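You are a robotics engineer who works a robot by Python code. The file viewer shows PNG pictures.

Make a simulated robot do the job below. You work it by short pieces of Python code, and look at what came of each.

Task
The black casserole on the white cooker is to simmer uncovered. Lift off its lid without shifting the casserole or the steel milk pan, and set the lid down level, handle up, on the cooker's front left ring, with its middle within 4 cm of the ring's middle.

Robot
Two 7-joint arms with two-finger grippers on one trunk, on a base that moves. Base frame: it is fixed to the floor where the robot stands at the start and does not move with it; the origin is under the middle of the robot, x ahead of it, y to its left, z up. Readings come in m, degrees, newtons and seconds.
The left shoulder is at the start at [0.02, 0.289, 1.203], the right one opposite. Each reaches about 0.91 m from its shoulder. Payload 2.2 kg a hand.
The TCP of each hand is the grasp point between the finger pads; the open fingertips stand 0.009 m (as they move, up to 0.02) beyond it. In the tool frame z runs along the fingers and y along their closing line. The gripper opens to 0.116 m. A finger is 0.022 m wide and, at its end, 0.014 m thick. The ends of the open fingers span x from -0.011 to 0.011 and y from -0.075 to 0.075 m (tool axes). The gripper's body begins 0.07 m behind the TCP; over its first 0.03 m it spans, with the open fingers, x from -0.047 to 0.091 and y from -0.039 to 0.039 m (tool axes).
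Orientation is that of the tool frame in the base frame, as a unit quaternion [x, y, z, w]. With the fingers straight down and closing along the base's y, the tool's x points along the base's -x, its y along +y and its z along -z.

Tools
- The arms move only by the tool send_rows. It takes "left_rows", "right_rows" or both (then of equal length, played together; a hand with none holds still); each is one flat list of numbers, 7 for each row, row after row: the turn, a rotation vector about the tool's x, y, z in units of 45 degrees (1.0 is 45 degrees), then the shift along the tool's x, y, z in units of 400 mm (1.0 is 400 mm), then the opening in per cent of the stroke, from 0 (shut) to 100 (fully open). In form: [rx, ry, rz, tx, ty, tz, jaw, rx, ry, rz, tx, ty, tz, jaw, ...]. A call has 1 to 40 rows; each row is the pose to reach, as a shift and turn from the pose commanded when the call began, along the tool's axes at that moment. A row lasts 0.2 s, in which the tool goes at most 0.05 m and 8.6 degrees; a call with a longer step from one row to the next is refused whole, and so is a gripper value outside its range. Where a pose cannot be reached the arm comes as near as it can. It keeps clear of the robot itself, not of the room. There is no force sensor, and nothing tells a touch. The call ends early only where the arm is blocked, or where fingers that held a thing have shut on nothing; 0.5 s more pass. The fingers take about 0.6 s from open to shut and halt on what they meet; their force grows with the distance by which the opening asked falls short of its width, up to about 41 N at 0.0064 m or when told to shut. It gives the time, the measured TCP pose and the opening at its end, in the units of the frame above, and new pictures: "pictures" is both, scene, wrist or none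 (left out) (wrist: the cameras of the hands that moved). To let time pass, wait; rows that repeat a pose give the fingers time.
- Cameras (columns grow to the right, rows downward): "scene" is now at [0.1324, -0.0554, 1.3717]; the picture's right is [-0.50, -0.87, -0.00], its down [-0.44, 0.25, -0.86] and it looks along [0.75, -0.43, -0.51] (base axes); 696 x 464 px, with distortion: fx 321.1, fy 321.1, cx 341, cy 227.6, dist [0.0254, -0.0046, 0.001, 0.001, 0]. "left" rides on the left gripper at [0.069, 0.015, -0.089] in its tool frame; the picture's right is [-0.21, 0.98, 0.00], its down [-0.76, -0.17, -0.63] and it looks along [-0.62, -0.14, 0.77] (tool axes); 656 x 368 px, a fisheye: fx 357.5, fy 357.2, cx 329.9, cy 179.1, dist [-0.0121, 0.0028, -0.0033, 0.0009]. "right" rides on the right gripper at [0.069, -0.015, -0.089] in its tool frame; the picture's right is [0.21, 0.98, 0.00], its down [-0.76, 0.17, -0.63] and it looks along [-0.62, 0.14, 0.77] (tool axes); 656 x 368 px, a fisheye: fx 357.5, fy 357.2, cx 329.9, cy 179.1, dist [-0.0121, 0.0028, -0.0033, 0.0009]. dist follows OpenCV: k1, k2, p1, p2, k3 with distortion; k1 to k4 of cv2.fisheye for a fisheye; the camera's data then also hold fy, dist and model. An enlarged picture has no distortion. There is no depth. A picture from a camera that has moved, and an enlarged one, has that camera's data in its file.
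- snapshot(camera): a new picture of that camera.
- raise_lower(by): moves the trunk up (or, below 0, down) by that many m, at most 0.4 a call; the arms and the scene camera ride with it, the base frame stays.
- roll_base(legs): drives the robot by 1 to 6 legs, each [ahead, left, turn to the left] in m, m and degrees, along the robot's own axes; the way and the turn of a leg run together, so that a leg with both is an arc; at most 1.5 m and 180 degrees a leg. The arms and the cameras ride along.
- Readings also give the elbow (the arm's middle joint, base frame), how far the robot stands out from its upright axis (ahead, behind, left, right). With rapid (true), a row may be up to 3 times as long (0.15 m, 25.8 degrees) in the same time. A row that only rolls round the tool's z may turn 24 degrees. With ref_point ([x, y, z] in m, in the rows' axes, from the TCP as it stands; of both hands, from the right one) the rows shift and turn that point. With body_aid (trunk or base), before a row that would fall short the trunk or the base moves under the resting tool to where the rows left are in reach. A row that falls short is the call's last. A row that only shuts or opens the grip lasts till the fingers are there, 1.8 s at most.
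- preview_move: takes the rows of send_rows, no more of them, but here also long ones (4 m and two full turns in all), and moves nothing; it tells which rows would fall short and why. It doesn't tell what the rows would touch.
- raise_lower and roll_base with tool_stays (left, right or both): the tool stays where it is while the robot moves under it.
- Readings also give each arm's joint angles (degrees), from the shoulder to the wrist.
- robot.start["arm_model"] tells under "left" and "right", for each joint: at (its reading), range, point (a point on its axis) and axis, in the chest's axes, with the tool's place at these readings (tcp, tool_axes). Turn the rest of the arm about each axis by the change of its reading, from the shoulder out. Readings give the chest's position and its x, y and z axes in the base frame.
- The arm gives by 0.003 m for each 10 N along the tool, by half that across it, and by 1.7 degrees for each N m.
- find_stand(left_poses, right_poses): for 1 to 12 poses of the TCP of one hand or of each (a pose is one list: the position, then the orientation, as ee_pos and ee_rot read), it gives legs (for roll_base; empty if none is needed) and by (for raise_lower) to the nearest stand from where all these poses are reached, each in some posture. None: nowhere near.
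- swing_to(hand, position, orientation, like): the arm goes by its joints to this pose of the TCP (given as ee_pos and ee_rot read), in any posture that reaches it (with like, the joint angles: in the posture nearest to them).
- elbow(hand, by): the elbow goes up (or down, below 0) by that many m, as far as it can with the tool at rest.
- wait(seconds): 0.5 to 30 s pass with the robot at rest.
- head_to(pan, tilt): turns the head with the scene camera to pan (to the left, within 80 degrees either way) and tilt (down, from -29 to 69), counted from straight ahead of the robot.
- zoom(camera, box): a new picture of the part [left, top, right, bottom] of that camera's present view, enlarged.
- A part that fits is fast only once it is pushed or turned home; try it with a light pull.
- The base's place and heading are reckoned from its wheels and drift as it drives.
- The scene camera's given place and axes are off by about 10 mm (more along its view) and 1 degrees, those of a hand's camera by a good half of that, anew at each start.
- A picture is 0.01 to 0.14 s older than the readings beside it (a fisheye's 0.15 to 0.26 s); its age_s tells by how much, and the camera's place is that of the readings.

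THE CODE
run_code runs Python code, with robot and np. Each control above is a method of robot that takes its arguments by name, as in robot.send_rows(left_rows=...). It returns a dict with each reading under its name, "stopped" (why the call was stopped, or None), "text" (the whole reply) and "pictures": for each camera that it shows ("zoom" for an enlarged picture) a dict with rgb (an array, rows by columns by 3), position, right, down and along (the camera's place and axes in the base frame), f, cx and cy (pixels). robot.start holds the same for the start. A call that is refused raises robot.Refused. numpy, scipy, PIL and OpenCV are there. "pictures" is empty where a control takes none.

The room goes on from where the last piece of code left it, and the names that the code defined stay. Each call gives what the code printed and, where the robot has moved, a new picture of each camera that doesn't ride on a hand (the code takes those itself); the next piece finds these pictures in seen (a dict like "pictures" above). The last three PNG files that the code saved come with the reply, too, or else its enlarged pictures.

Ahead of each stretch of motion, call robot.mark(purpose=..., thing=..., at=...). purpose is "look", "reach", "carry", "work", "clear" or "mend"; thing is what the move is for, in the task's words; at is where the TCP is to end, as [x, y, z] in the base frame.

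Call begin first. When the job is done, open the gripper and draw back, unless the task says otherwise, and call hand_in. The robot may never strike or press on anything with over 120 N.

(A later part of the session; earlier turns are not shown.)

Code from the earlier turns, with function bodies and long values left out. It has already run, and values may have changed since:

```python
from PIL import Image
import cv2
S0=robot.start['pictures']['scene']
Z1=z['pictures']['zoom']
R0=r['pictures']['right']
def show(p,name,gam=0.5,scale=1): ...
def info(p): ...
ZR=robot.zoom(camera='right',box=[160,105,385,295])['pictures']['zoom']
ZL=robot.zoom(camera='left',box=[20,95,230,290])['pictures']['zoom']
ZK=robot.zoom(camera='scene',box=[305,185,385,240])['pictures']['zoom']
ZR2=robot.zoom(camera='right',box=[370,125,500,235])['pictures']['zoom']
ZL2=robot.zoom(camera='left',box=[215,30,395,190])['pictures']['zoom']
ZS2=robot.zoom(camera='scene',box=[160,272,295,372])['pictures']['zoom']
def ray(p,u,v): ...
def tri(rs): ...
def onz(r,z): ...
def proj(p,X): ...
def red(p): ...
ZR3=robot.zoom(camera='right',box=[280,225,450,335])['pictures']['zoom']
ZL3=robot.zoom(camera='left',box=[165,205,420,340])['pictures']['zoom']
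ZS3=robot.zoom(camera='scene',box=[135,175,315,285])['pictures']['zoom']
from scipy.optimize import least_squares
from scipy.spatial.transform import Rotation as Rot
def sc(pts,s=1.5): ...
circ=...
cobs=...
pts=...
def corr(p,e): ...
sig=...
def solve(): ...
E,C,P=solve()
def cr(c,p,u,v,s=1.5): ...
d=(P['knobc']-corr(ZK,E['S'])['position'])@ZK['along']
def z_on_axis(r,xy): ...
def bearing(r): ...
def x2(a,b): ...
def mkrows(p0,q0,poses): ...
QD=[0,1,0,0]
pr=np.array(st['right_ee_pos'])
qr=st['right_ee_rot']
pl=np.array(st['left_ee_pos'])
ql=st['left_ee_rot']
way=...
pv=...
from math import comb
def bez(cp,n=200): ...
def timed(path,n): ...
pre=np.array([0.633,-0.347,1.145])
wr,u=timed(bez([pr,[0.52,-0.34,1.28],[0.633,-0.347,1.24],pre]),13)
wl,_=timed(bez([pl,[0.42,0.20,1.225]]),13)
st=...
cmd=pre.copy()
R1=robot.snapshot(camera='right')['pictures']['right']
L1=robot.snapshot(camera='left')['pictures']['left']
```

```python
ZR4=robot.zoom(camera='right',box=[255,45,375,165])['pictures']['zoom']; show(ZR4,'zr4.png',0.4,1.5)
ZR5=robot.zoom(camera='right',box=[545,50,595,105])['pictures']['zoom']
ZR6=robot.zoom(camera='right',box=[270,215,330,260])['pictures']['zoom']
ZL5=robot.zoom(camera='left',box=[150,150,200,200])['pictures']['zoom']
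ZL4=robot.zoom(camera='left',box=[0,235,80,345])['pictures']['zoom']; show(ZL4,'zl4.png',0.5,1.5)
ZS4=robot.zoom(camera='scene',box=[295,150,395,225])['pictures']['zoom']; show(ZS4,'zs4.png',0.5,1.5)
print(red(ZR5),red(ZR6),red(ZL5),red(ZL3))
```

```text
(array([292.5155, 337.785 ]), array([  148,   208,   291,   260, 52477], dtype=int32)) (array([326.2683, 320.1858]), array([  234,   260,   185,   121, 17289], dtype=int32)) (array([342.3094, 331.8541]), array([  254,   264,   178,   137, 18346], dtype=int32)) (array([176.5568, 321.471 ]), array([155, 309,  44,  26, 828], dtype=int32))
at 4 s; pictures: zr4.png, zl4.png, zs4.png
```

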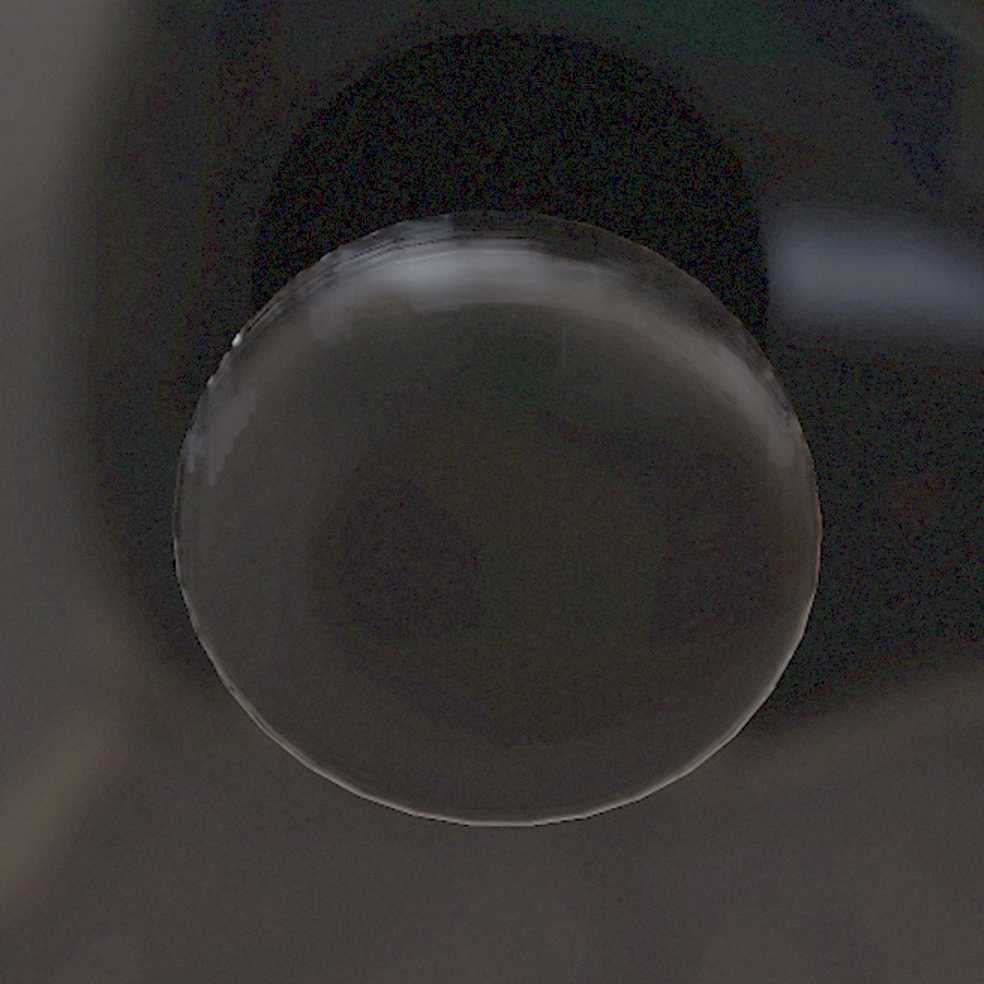

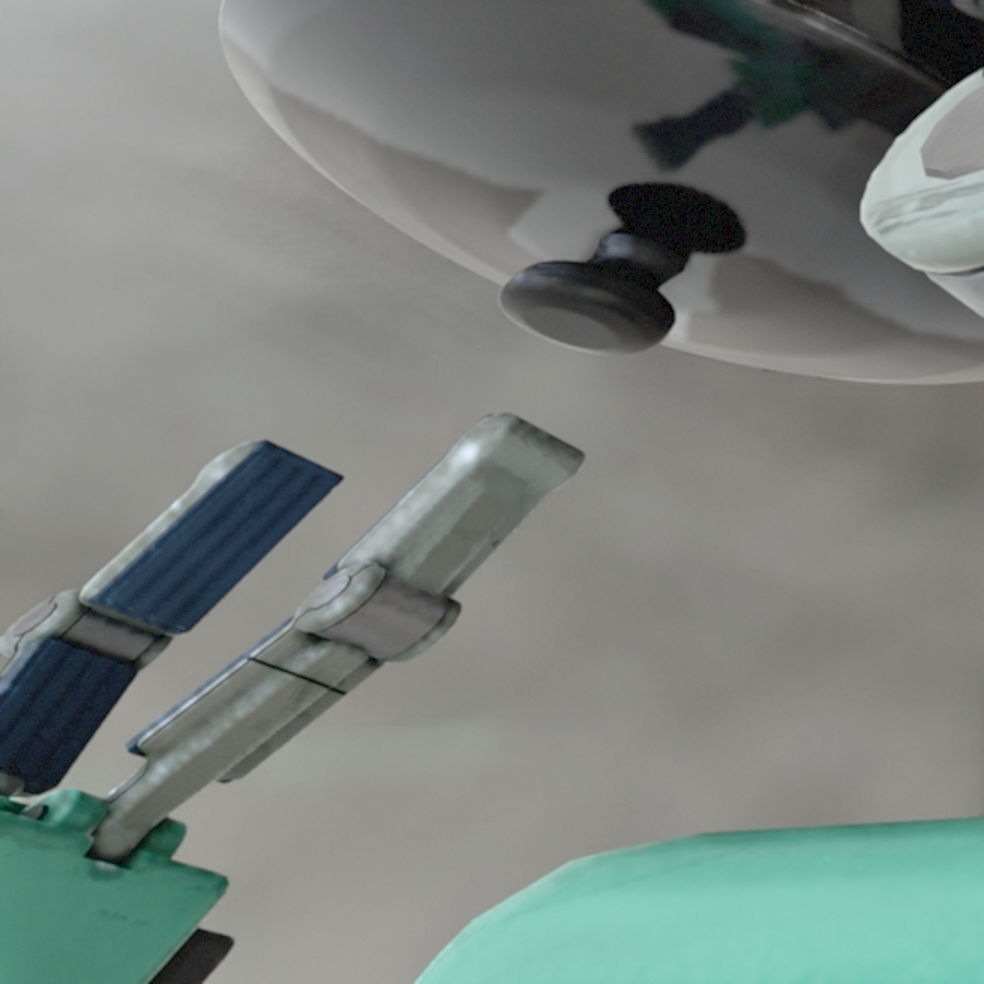

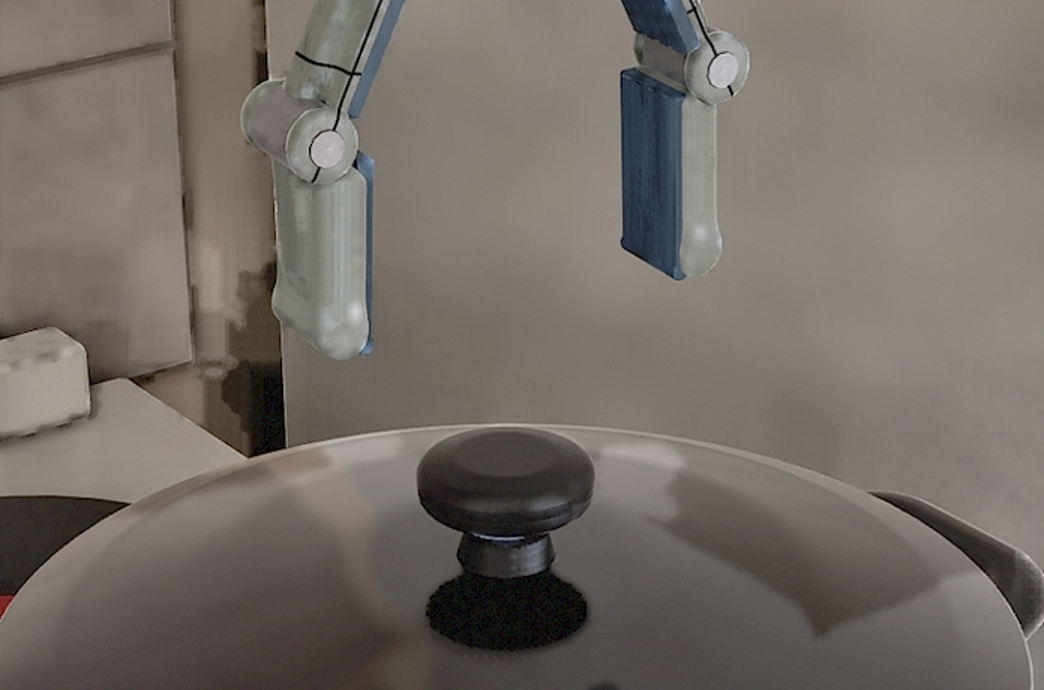

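```python
def cone_centre(p,uvs):
    # centre ray of a closed outline: mid-angle of opposite extreme points
    ds=[ray(p,*sc(u))[1] for u in uvs]
    a=ds[0]+ds[1];b=ds[2]+ds[3]
    ua=proj(p,p['position']+a)[0];ub=proj(p,p['position']+b)[0]
    return ua,ub
print(cone_centre(ZR4,[(174,525),(821,535),(497,210),(500,827)]))
pts['knobc']+=[('R',ZR4,sc((498,535))),('L',ZL4,sc((589,306))),('S',ZS4,sc((505,482)))]
pts['red']+=[('R',ZR5,red(ZR5)[0]),('L',ZL5,red(ZL5)[0])]
pts['redBR']=[('R',ZR6,red(ZR6)[0]),('L',ZL3,red(ZL3)[0])]
pts['padA']=[('L',ZL4,sc((266,441))),('S',ZS4,sc((679,279))),('R',R1,sc((357,157)))]
pts['padB']=[('L',ZL4,sc((343,477))),('S',ZS4,sc((621,245)))]
E,C,P=solve()
q=corr(ZR4,E['R']);d=(P['knobc']-q['position'])@q['along'];print('knob dia R',647/1.5/q['f']*d)
q=corr(ZK,E['S']);d=(P['knobc']-q['position'])@q['along'];print('knob dia S',244/1.5/q['f']*d)
print('stem base',z_on_axis(cr('S',ZK,488,319),P['knobc'][:2]))
print(st['right_ee_pos'])
```

```text
(array([332.5609, 353.0756]), array([332.1276, 350.0387]))
rms 0.6009079890492517
S [ 0.0059  0.0024 -0.0132] [-0.4567 -0.3968  0.2908]
R [-0.0011 -0.0009 -0.0029] [0.2629 0.0598 0.0917]
L [0.0037 0.0019 0.0046] [ 0.3828 -0.2685 -1.2574]
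lid [ 0.643  -0.3529  1.0339  0.1227] [0.0037 0.0032 0.004  0.0003]
steel [ 0.6143 -0.0804  0.9125  0.0977] [0.0037 0.0032 0.004  0.0003]
steelBL [ 0.8952 -0.0509  0.9089  0.0802] [0.0042 0.0033 0.0043 0.0004]
red [ 0.6143 -0.0802  0.9179] [0.0037 0.0032 0.0039]
tip [ 0.7325 -0.0228  0.9087] [0.0042 0.0034 0.0046]
spot [ 0.7399 -0.089   0.9104] [0.0042 0.0033 0.0045]
hole [ 0.9165 -0.2581  1.0166] [0.0046 0.0033 0.0043]
tile [ 1.0805 -0.1525  1.0267] [0.0062 0.0034 0.0047]
corner [ 0.5052 -0.5031  0.9111] [0.004  0.0042 0.0048]
knobc [ 0.6436 -0.353   1.0769] [0.0037 0.0031 0.004 ]
barend [ 1.088  -0.4154  0.9371] [0.0055 0.0035 0.0048]
redBR [ 0.9224 -0.3254  0.9158] [0.0044 0.0033 0.0046]
padA [ 0.6222 -0.3836  1.1271] [0.0039 0.0033 0.0041]
padB [ 0.6442 -0.3834  1.1272] [0.0042 0.0037 0.0041]
knob dia R 0.04190354034369698
knob dia S 0.04070072288153561
stem base [ 0.6435 -0.3532  1.0577]
[0.6313, -0.3474, 1.147]
at 4 s; pictures: none, as the robot has not moved
```

```python
g=np.array([0.643,-0.352,1.084])
w,u=timed(bez([cmd,[0.643,-0.352,1.125],g]),6)
robot.mark(purpose='reach',thing="the black casserole's lid",at=g.tolist())
st=robot.send_rows(right_rows=mkrows(cmd,QD,[(p,QD,62-12*a) for p,a in zip(w,u)]+[(g,QD,0)]))
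cmd=g.copy();print(st['text'])
gp=np.array(st['right_ee_pos'])
ZS5=robot.zoom(camera='scene',box=[255,170,425,310])['pictures']['zoom']; show(ZS5,'zs5.png',0.5,1.5)
ZL6=robot.zoom(camera='left',box=[0,235,80,345])['pictures']['zoom']; show(ZL6,'zl6.png',0.5,1)
R2=robot.snapshot(camera='right')['pictures']['right'];show(R2,'r2.png',0.5,1.5)
```

```text
max step 0.015073226713877704
clock: 6.4
left_ee_pos: [0.4187, 0.2007, 1.2279]
left_ee_rot: [0.0, 1.0, 0.001, -0.001]
left_grip_width: 0.1142
left_joint angles: [163.1, 18.8, 31.9, 107.4, -26.5, -69.3, 37.8]
left_elbow: [0.1473, 0.3867, 1.5297]
right_ee_pos: [0.6439, -0.3515, 1.0839]
right_ee_rot: [0.0, 1.0, -0.002, -0.001]
right_grip_width: 0.0355
right_joint angles: [116.7, 31.0, 52.6, 63.9, 120.3, 81.2, -157.1]
right_elbow: [0.3185, -0.4536, 1.3329]
right joints allow a turn about the tool's z of: [350.0, -10.0]
trunk travel left (down, up): [-0.346, 0.144]
robot x, y, heading: [-0.0011, 0.0005, 0.3]
stands out: [0.693, 0.301, 0.463, 0.539]
chest position: [0.0053, -0.0013, 1.2014]
chest axes: [[1.0, 0.0, -0.0044], [0.0, 1.0, 0.0014], [0.0044, -0.0014, 1.0]]
head pan, tilt: [-29.9, 30.2]
at 6 s; pictures: scene, zs5.png, zl6.png, r2.png
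```

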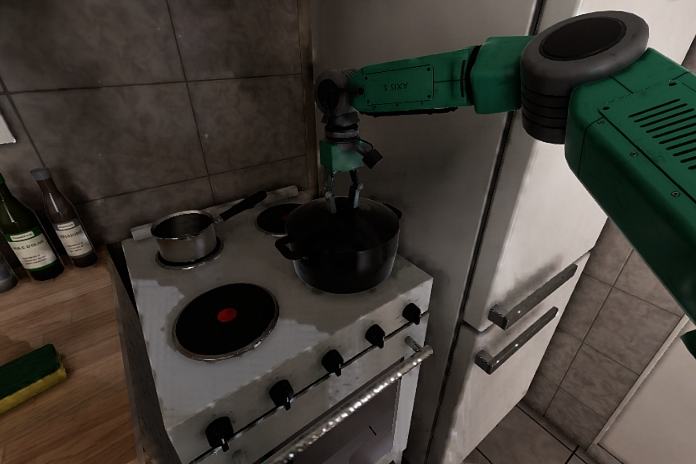

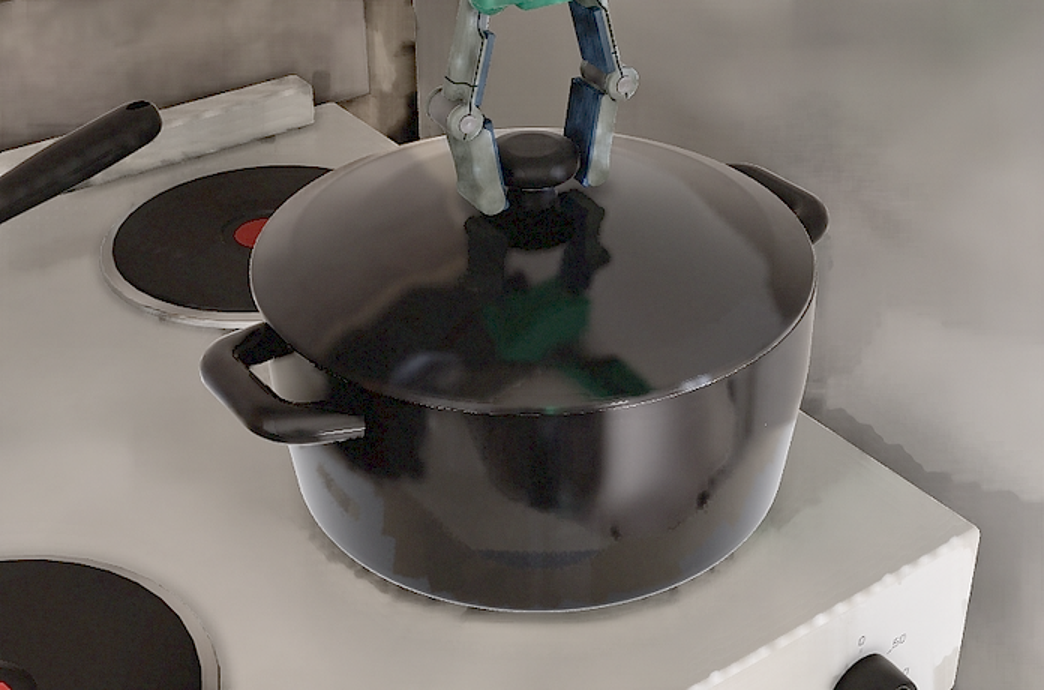

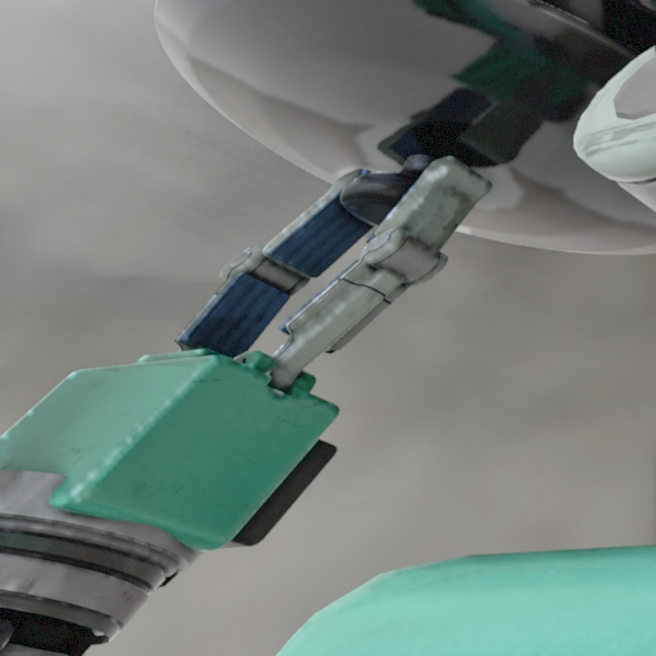

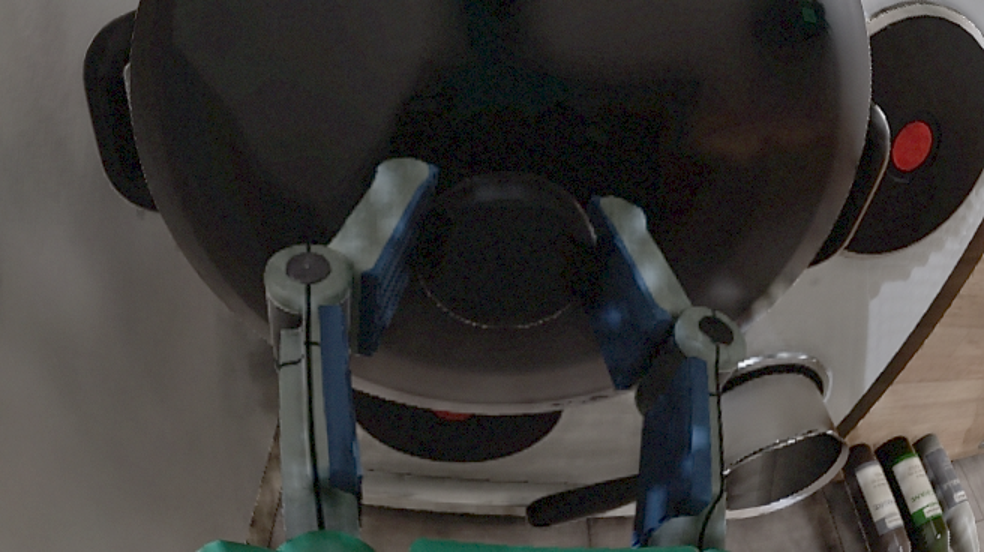

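```python
up=g+[0,0,0.055]
w,u=timed(bez([cmd,up]),5)
robot.mark(purpose='carry',thing="the black casserole's lid",at=[0.613,-0.072,0.968])
st=robot.send_rows(right_rows=mkrows(cmd,QD,[(p,QD,0) for p in w]))
cmd=up.copy();print(st['stopped'],st['right_ee_pos'],st['right_ee_rot'],st['right_grip_width'])
ZS6=robot.zoom(camera='scene',box=[255,150,425,300])['pictures']['zoom']; show(ZS6,'zs6.png',0.5,1.5)
ZL7=robot.zoom(camera='left',box=[0,160,110,330])['pictures']['zoom']; show(ZL7,'zl7.png',0.5,1.5)
R3=robot.snapshot(camera='right')['pictures']['right'];show(R3,'r3.png',0.5,1.5)
```

```text
max step 0.01627999999999985
None [0.6415, -0.3509, 1.1394] [0.0, 1.0, -0.001, -0.002] 0.0355
at 9 s; pictures: scene, zs6.png, zl7.png, r3.png
```

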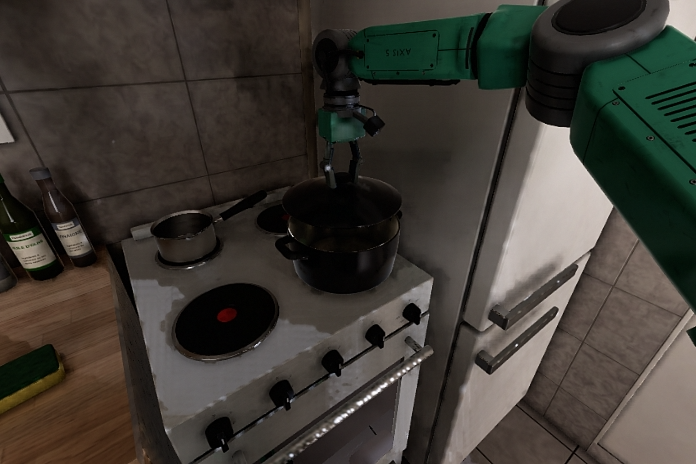

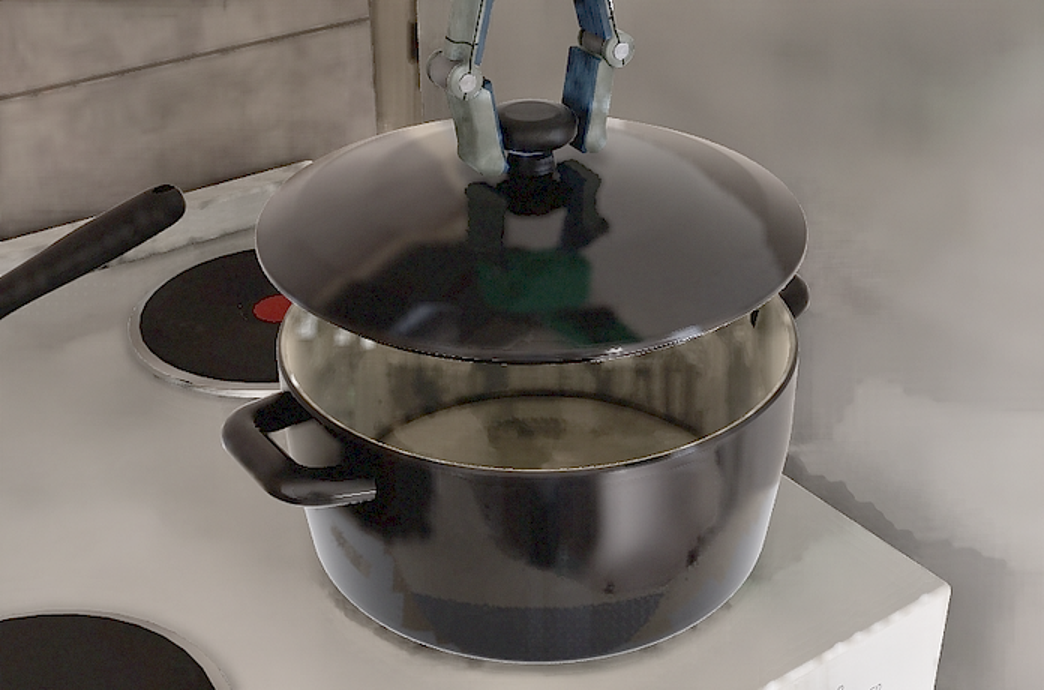

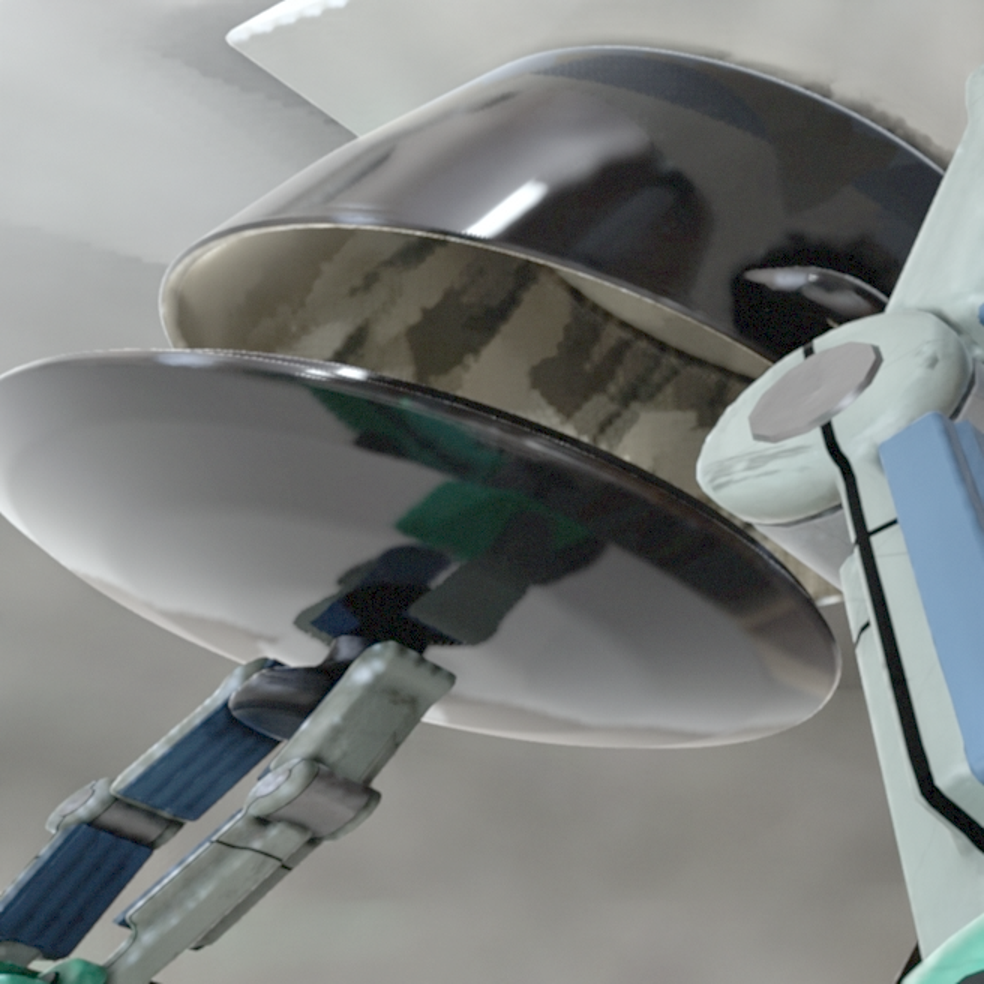

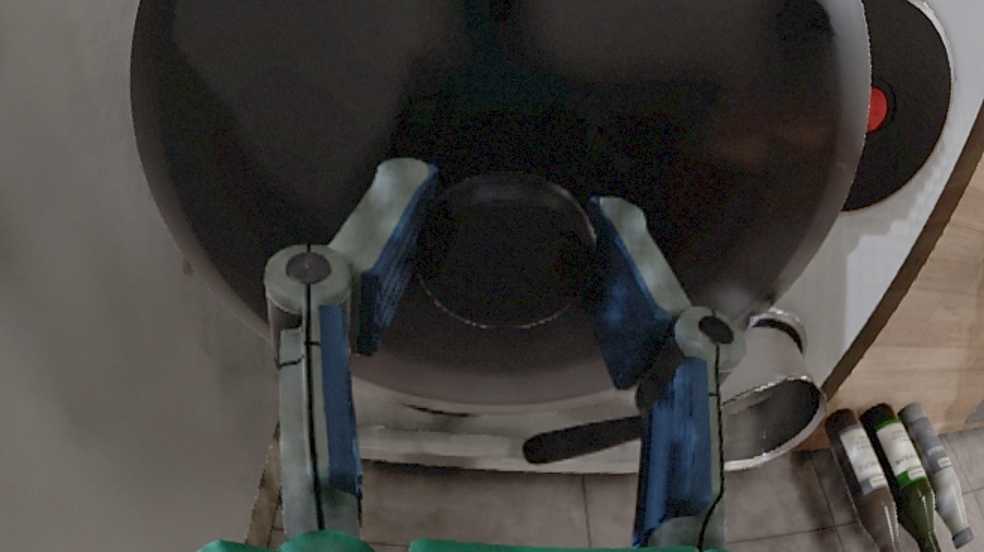

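```python
H=[]
for c,p,uvs in (('R',ZR,[(925,492),(941,530),(925,595),(900,626)]),('L',ZL,[(830,402),(870,445),(911,510),(900,542)]),('S',ZS3,[(804,435),(830,470),(865,508)])):
    h=[onz(cr(c,p,*u),1.013) for u in uvs];H+=h;print(c,np.round(h,3).tolist())
H=np.array(H)
hov=np.array([0.613,-0.063,1.0])
path=bez([cmd,[0.62,-0.12,1.145],[0.612,-0.03,1.16],[0.612,-0.04,1.10],hov])
w,u=timed(path,15)
for p in w:
    gap=np.linalg.norm(H[:,:2]-p[:2],axis=1).min()-0.123
    print(np.round(p,3),'side gap',round(gap,3),'rim above handle',round(p[2]-0.05-1.025,3))
rows=mkrows(cmd,QD,[(p,QD,0) for p in w])
print(robot.preview_move(right_rows=rows+mkrows(cmd,QD,[([0.613,-0.072,0.958],QD,0)]))['text'])
```

```text
R [[0.594, -0.213, 1.013], [0.611, -0.201, 1.013], [0.645, -0.197, 1.013], [0.664, -0.202, 1.013]]
L [[0.596, -0.206, 1.013], [0.618, -0.201, 1.013], [0.653, -0.2, 1.013], [0.669, -0.212, 1.013]]
S [[0.656, -0.201, 1.013], [0.632, -0.201, 1.013], [0.605, -0.204, 1.013]]
max step 0.041877195257281806
[ 0.642 -0.347  1.139] side gap 0.014 rim above handle 0.064
[ 0.641 -0.332  1.14 ] side gap -0.0 rim above handle 0.065
[ 0.639 -0.309  1.14 ] side gap -0.022 rim above handle 0.065
[ 0.636 -0.279  1.141] side gap -0.049 rim above handle 0.066
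[ 0.632 -0.244  1.142] side gap -0.08 rim above handle 0.067
[ 0.629 -0.205  1.143] side gap -0.118 rim above handle 0.068
[ 0.625 -0.164  1.144] side gap -0.086 rim above handle 0.069
[ 0.621 -0.123  1.141] side gap -0.044 rim above handle 0.066
[ 0.617 -0.083  1.132] side gap -0.005 rim above handle 0.057
[ 0.614 -0.055  1.107] side gap 0.023 rim above handle 0.032
[ 0.613 -0.05   1.072] side gap 0.027 rim above handle -0.003
[ 0.613 -0.054  1.043] side gap 0.024 rim above handle -0.032
[ 0.613 -0.059  1.02 ] side gap 0.019 rim above handle -0.055
[ 0.613 -0.062  1.005] side gap 0.016 rim above handle -0.07
[ 0.613 -0.063  1.   ] side gap 0.015 rim above handle -0.075
every row is in reach
at 9 s; pictures: scene
```

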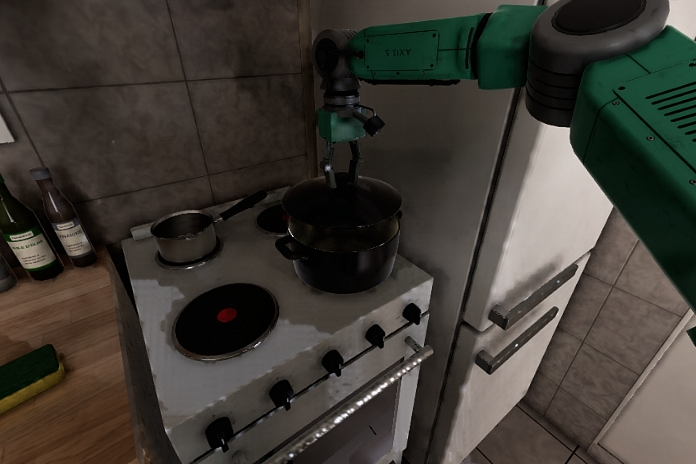

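```python
robot.mark(purpose='carry',thing="the black casserole's lid",at=[0.613,-0.077,0.966])
st=robot.send_rows(right_rows=rows)
cmd=hov.copy();print(st['text'])
ZS7=robot.zoom(camera='scene',box=[130,225,310,380])['pictures']['zoom']; show(ZS7,'zs7.png',0.5,1.5)
ZL8=robot.zoom(camera='left',box=[90,95,270,250])['pictures']['zoom']; show(ZL8,'zl8.png',0.5,1.5)
R4=robot.snapshot(camera='right')['pictures']['right'];show(R4,'r4.png',0.5,1.5)
```

```text
clock: 12.6
left_ee_pos: [0.4182, 0.2042, 1.2269]
left_ee_rot: [0.0, 1.0, 0.0, -0.001]
left_grip_width: 0.1142
left_joint angles: [163.3, 18.8, 31.9, 107.6, -26.5, -69.2, 37.9]
left_elbow: [0.1445, 0.39, 1.5321]
right_ee_pos: [0.6139, -0.0619, 1.0022]
right_ee_rot: [0.001, 1.0, -0.003, -0.002]
right_grip_width: 0.0355
right_joint angles: [109.1, 3.3, 55.0, 63.0, 123.8, 71.4, -132.1]
right_elbow: [0.3731, -0.2848, 1.3055]
right joints allow a turn about the tool's z of: [320.0, -40.0]
trunk travel left (down, up): [-0.346, 0.144]
robot x, y, heading: [-0.0011, 0.0005, 0.3]
stands out: [0.669, 0.301, 0.467, 0.366]
chest position: [0.006, 0.0007, 1.2005]
chest axes: [[1.0, 0.0, -0.0058], [0.0, 1.0, -0.0007], [0.0058, 0.0007, 1.0]]
head pan, tilt: [-29.9, 30.2]
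at 13 s; pictures: scene, zs7.png, zl8.png, r4.png
```

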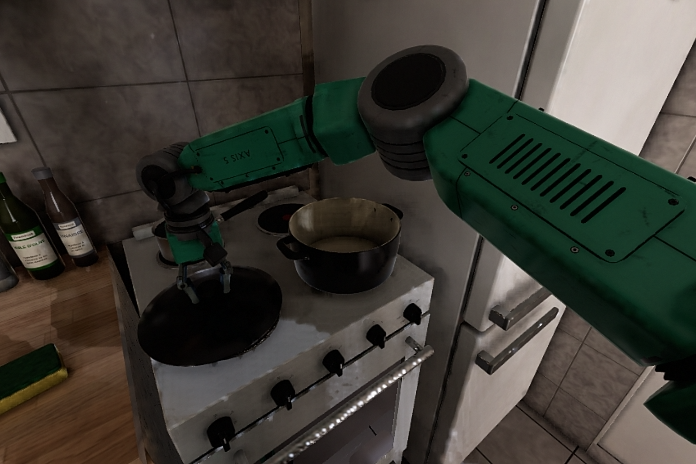

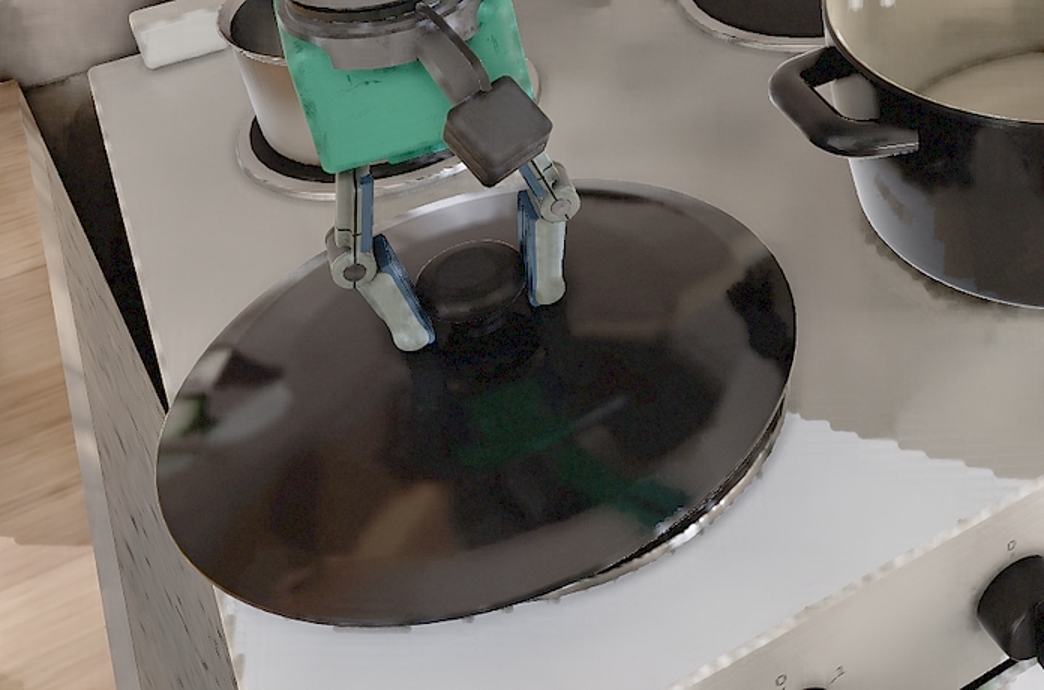

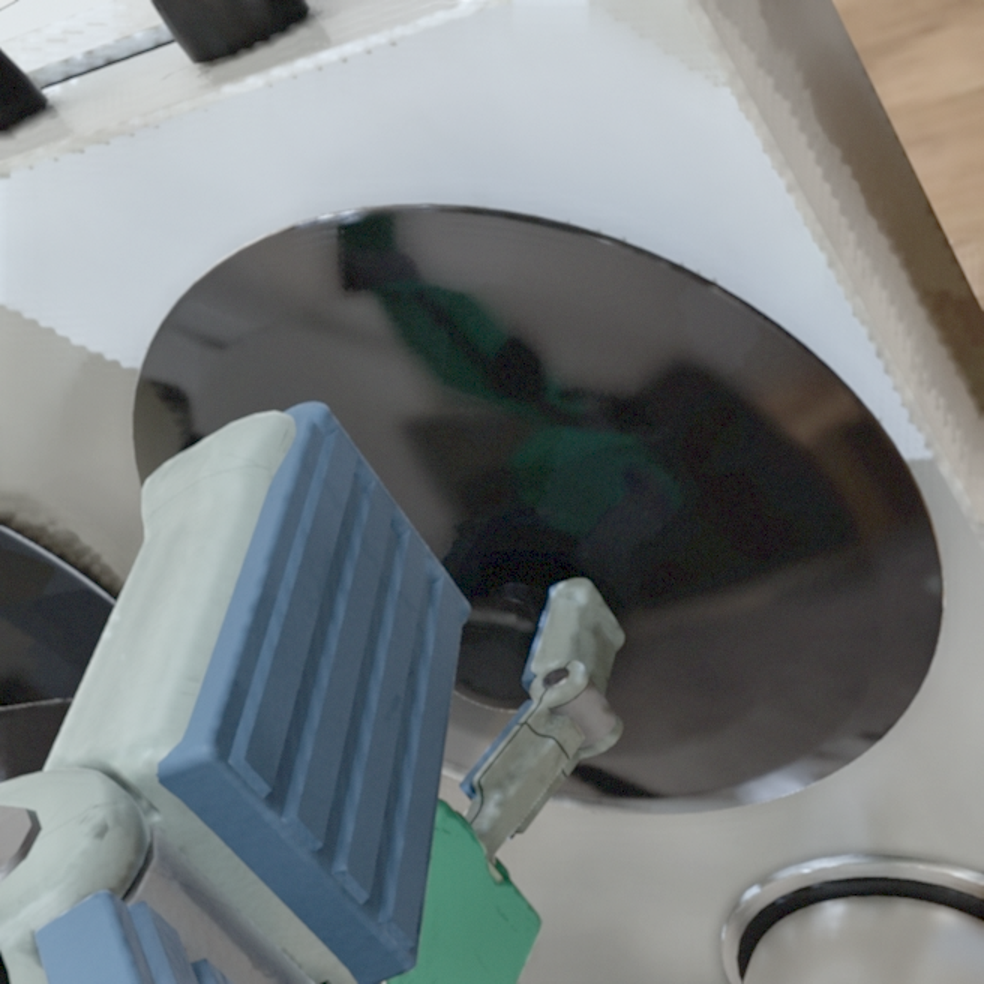

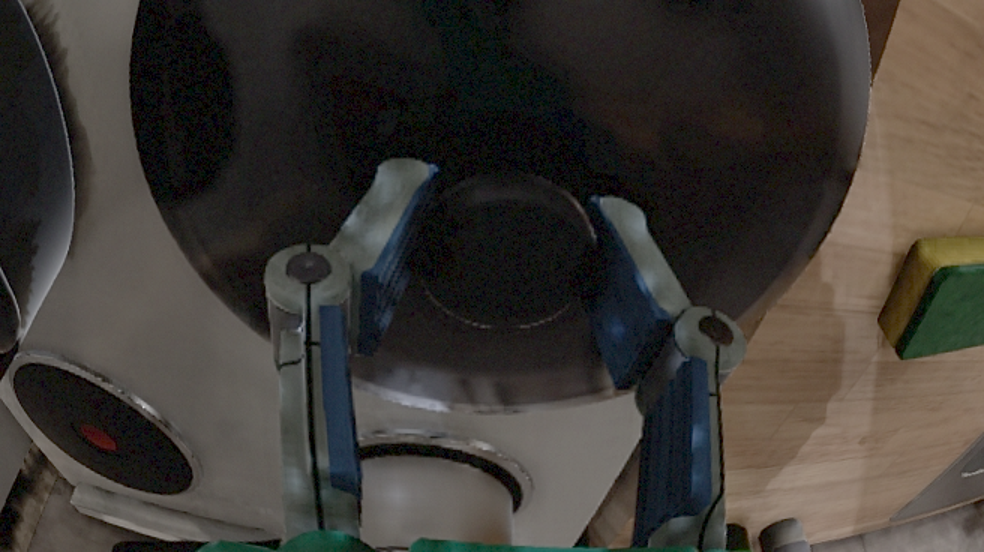

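```python
circ['lid2']=[0.613,-0.063,0.95,0.122]
cobs.append(('lid2','S',ZS7,sc([(156,470),(168,408),(215,340),(280,284),(400,213),(480,190),(600,179),(700,198),(765,245),(796,325),(785,395),(740,470),(560,590),(480,615),(380,626),(280,614),(210,580),(170,530)])))
cobs.append(('lid2','L',ZL8,sc([(133,420),(145,350),(190,285),(260,238),(340,212),(430,204),(530,216),(630,244),(720,287),(820,360),(900,450),(943,590),(925,675),(870,748),(790,795),(690,812)])))
ZR7=robot.zoom(camera='right',box=[40,270,95,315])['pictures']['zoom']
pts['redBR']+=[('R',ZR7,red(ZR7)[0])]
E,C,P=solve()
print('lid moved',C['lid2'][:3]-C['lid'][:3],'tcp moved',np.array(st['right_ee_pos'])-gp)
# top of the black plate: far edge of it in the scene zoom, against the steel rim's centre
for c,p,uv in (('S',ZS2,[(180,340),(250,230),(360,147),(480,100),(610,85),(720,102),(800,155),(841,250),(162,410)]),('L',ZL2,[(127,495),(150,630),(230,750),(350,822),(520,853),(680,820),(800,715),(859,550)])):
    f=lambda x:[np.linalg.norm(onz(cr(c,p,*u),x[0])[:2]-C['steel'][:2])-x[1] for u in uv]
    print('plate top z,r',least_squares(f,[0.92,0.09]).x)
```

```text
rms 0.7315591393556845
S [ 0.0055  0.003  -0.0143] [-0.4638 -0.4053  0.172 ]
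R [-0.001  -0.0008 -0.0024] [0.3037 0.0634 0.0472]
L [0.0035 0.0021 0.004 ] [ 0.4404 -0.1501 -1.2849]
lid [ 0.6434 -0.3527  1.0332  0.1228] [0.0036 0.0031 0.0038 0.0003]
steel [ 0.6146 -0.0798  0.911   0.0979] [0.0036 0.0031 0.0038 0.0003]
steelBL [ 0.8971 -0.0498  0.9066  0.0805] [0.004  0.0032 0.0041 0.0004]
lid2 [ 0.6136 -0.0595  0.9482  0.1236] [0.0036 0.0031 0.0039 0.0004]
red [ 0.6144 -0.0796  0.9168] [0.0036 0.0031 0.0038]
tip [ 0.7335 -0.0218  0.9068] [0.0041 0.0032 0.0044]
spot [ 0.7408 -0.0882  0.9087] [0.0041 0.0032 0.0043]
hole [ 0.9177 -0.2575  1.0154] [0.0044 0.0032 0.0041]
tile [ 1.0831 -0.1513  1.0246] [0.006  0.0033 0.0044]
corner [ 0.5057 -0.5039  0.9097] [0.0038 0.0041 0.0046]
knobc [ 0.6442 -0.3527  1.0761] [0.0036 0.003  0.0038]
barend [ 1.09   -0.4151  0.9354] [0.0052 0.0035 0.0045]
redBR [ 0.9219 -0.3246  0.9169] [0.0041 0.0032 0.0042]
padA [ 0.6228 -0.3834  1.1264] [0.0038 0.0032 0.0039]
padB [ 0.645  -0.3832  1.1265] [0.004  0.0037 0.004 ]
lid moved [-0.0298  0.2932 -0.085 ] tcp moved [-0.03    0.2896 -0.0817]
plate top z,r [0.9171 0.0891]
plate top z,r [0.9186 0.0892]
at 13 s; pictures: 043_zoom.png
```

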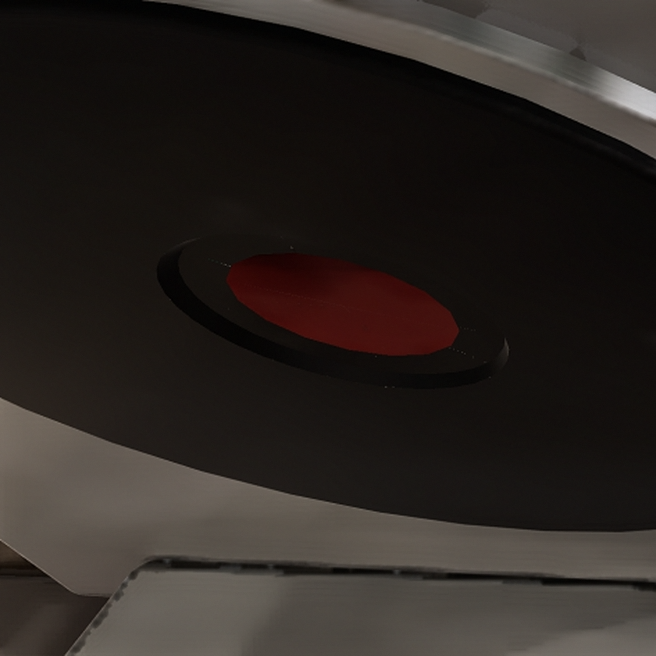

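```python
dn=np.array([0.614,-0.080,0.970])
w,u=timed(bez([cmd,[0.614,-0.080,0.995],[0.614,-0.080,0.988],dn]),6)
robot.mark(purpose='carry',thing="the black casserole's lid",at=dn.tolist())
st=robot.send_rows(right_rows=mkrows(cmd,QD,[(p,QD,0) for p in w]))
cmd=dn.copy();print(st['text'])
ZS8=robot.zoom(camera='scene',box=[130,235,310,390])['pictures']['zoom']; show(ZS8,'zs8.png',0.5,1.5)
ZL9=robot.zoom(camera='left',box=[90,90,270,245])['pictures']['zoom']; show(ZL9,'zl9.png',0.5,1.5)
R5=robot.snapshot(camera='right')['pictures']['right'];show(R5,'r5.png',0.5,1.5)
print(R4['position'],R5['position'])
```

```text
max step 0.009285915130702054
clock: 14.0
left_ee_pos: [0.4162, 0.203, 1.2277]
left_ee_rot: [0.0, 1.0, 0.0, 0.0]
left_grip_width: 0.1142
left_joint angles: [163.2, 18.8, 31.9, 107.6, -26.5, -69.2, 37.9]
left_elbow: [0.1459, 0.389, 1.53]
right_ee_pos: [0.6144, -0.08, 0.9802]
right_ee_rot: [0.001, 1.0, -0.002, -0.001]
right_grip_width: 0.0355
right_joint angles: [107.4, 5.4, 54.2, 64.5, 122.1, 69.2, -132.6]
right_elbow: [0.3713, -0.2962, 1.2952]
right joints allow a turn about the tool's z of: [320.0, -40.0]
trunk travel left (down, up): [-0.346, 0.144]
robot x, y, heading: [-0.001, 0.0005, 0.3]
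stands out: [0.669, 0.301, 0.466, 0.38]
chest position: [0.0056, 0.0002, 1.2022]
chest axes: [[1.0, -0.0001, -0.004], [0.0001, 1.0, -0.0007], [0.004, 0.0007, 1.0]]
head pan, tilt: [-29.9, 30.2]
[ 0.544  -0.0759  1.0921] [ 0.5463 -0.0943  1.0692]
at 14 s; pictures: scene, zs8.png, zl9.png, r5.png
```

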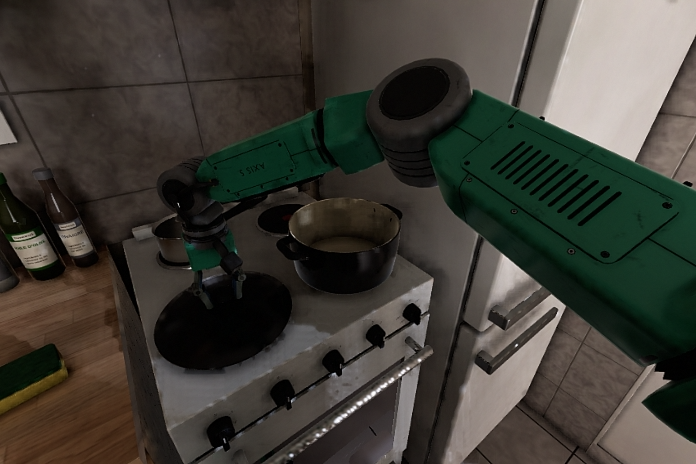

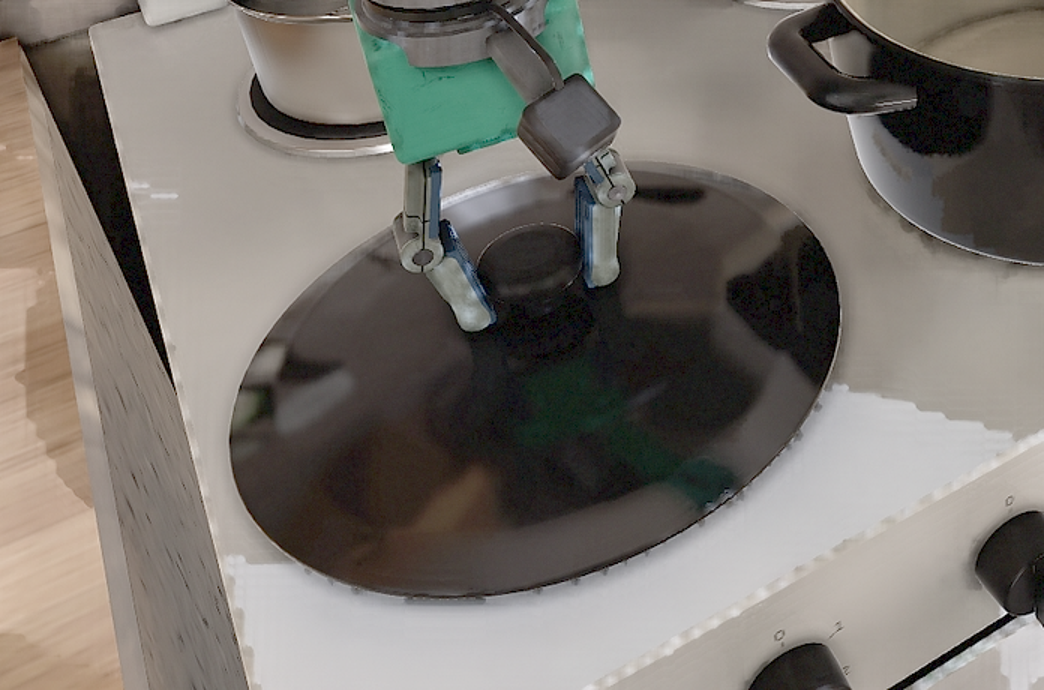

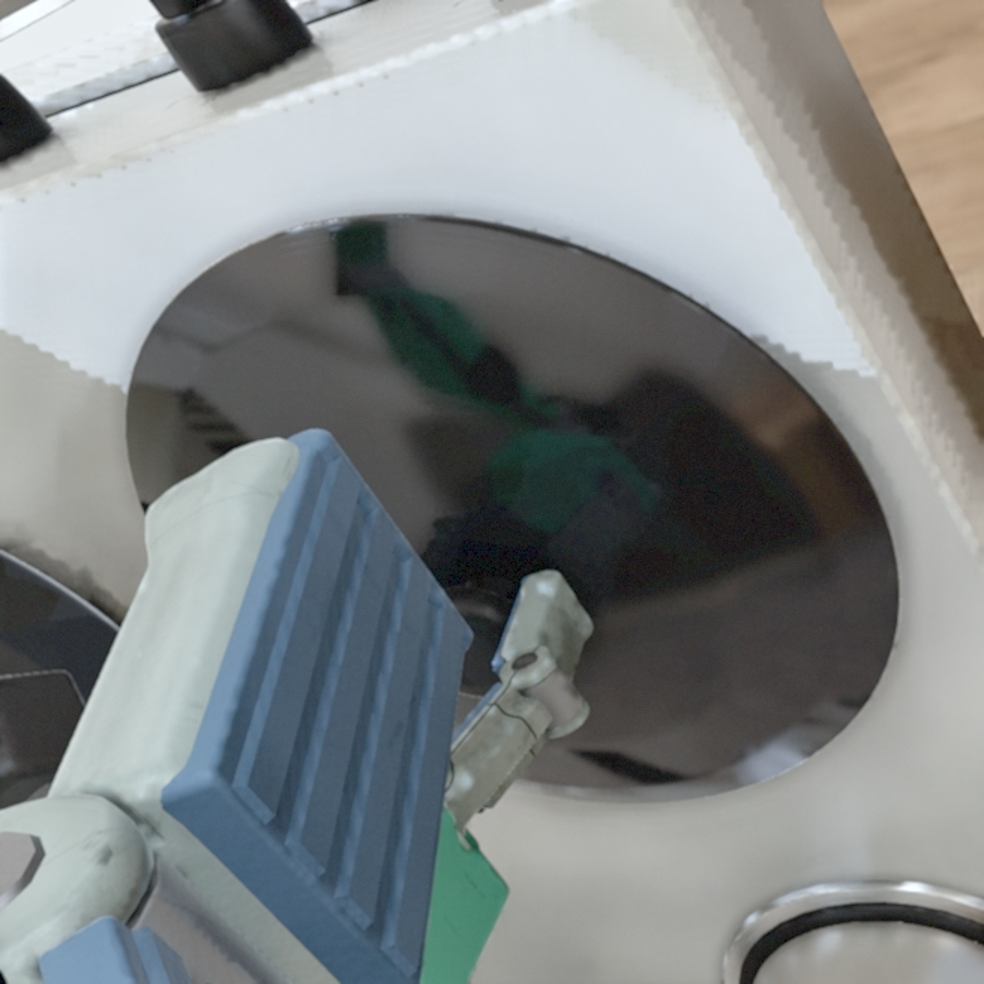

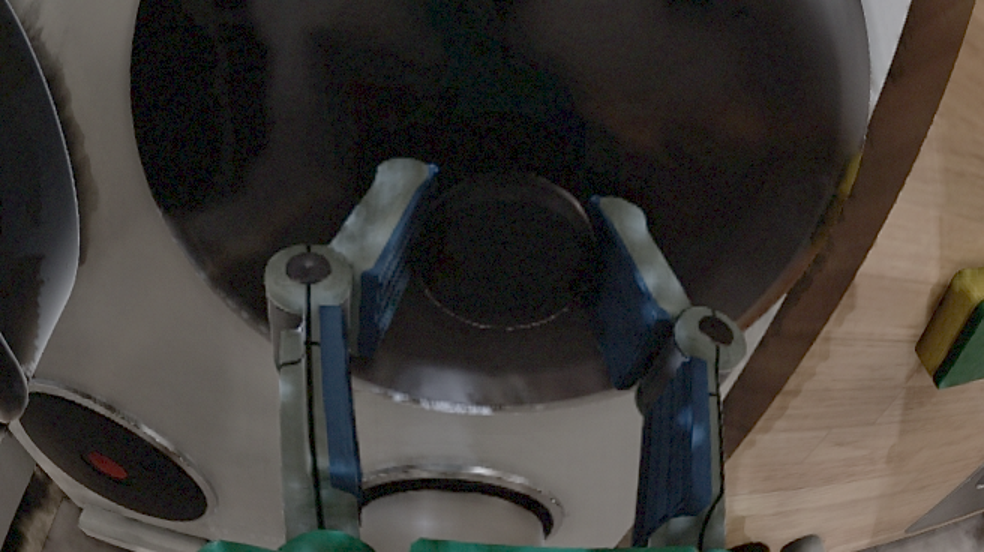

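```python
rel=np.array([0.614,-0.080,0.979]);end=np.array([0.52,-0.12,1.19])
w,u=timed(bez([rel,[0.614,-0.080,1.09],[0.60,-0.085,1.15],end]),9)
robot.mark(purpose='clear',thing="the black casserole's lid",at=end.tolist())
st=robot.send_rows(right_rows=mkrows(cmd,QD,[(rel,QD,0),(rel,QD,65)]+[(p,QD,65+35*a) for p,a in zip(w,u)]))
cmd=end.copy();print(st['text'])
ZS9=robot.zoom(camera='scene',box=[130,235,310,390])['pictures']['zoom']; show(ZS9,'zs9.png',0.5,1.5)
ZL10=robot.zoom(camera='left',box=[90,90,270,245])['pictures']['zoom']
ZS10=robot.zoom(camera='scene',box=[115,170,445,390])['pictures']['zoom']
R6=robot.snapshot(camera='right')['pictures']['right']
def overlay(c,p,name,cs):
    a=(255*(p['rgb']/255.)**0.5).astype(np.uint8);a=cv2.resize(a,None,fx=1.5,fy=1.5,interpolation=cv2.INTER_CUBIC)
    t=np.linspace(0,2*np.pi,60)
    for (x,y,z,r),col in cs:
        for uv in proj(corr(p,E[c]),np.stack([x+r*np.cos(t),y+r*np.sin(t),z+0*t],1)):
            cv2.circle(a,(int(uv[0]*1.5),int(uv[1]*1.5)),1,col,-1)
    Image.fromarray(a).save(name)
cs=[(C['lid'],(0,255,0)),((*C['steel'][:2],0.928,0.123),(255,255,0)),((*C['steel'][:2],0.971,0.02),(255,255,0)),(C['steelBL'],(0,255,255))]
overlay('S',ZS10,'zs10.png',cs);overlay('R',R6,'r6.png',cs)
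```

```text
max step 0.0417542153462723
clock: 17.7
left_ee_pos: [0.4177, 0.2028, 1.2266]
left_ee_rot: [0.0, 1.0, 0.0, -0.001]
left_grip_width: 0.1142
left_joint angles: [163.0, 18.8, 31.9, 107.3, -26.5, -69.4, 37.8]
left_elbow: [0.1503, 0.3911, 1.5279]
right_ee_pos: [0.5192, -0.1174, 1.1907]
right_ee_rot: [-0.001, 1.0, 0.001, -0.001]
right_grip_width: 0.1128
right_joint angles: [131.7, 17.9, 60.3, 85.0, 130.7, 82.0, -126.5]
right_elbow: [0.2953, -0.3762, 1.4269]
right joints allow a turn about the tool's z of: [320.0, -50.0]
trunk travel left (down, up): [-0.346, 0.144]
robot x, y, heading: [-0.0011, 0.0005, 0.3]
stands out: [0.573, 0.301, 0.465, 0.455]
chest position: [0.0039, 0.0008, 1.2025]
chest axes: [[1.0, -0.0001, -0.0039], [0.0001, 1.0, -0.0003], [0.0039, 0.0003, 1.0]]
head pan, tilt: [-29.9, 30.2]
at 18 s; pictures: scene, zs9.png, zs10.png, r6.png
```

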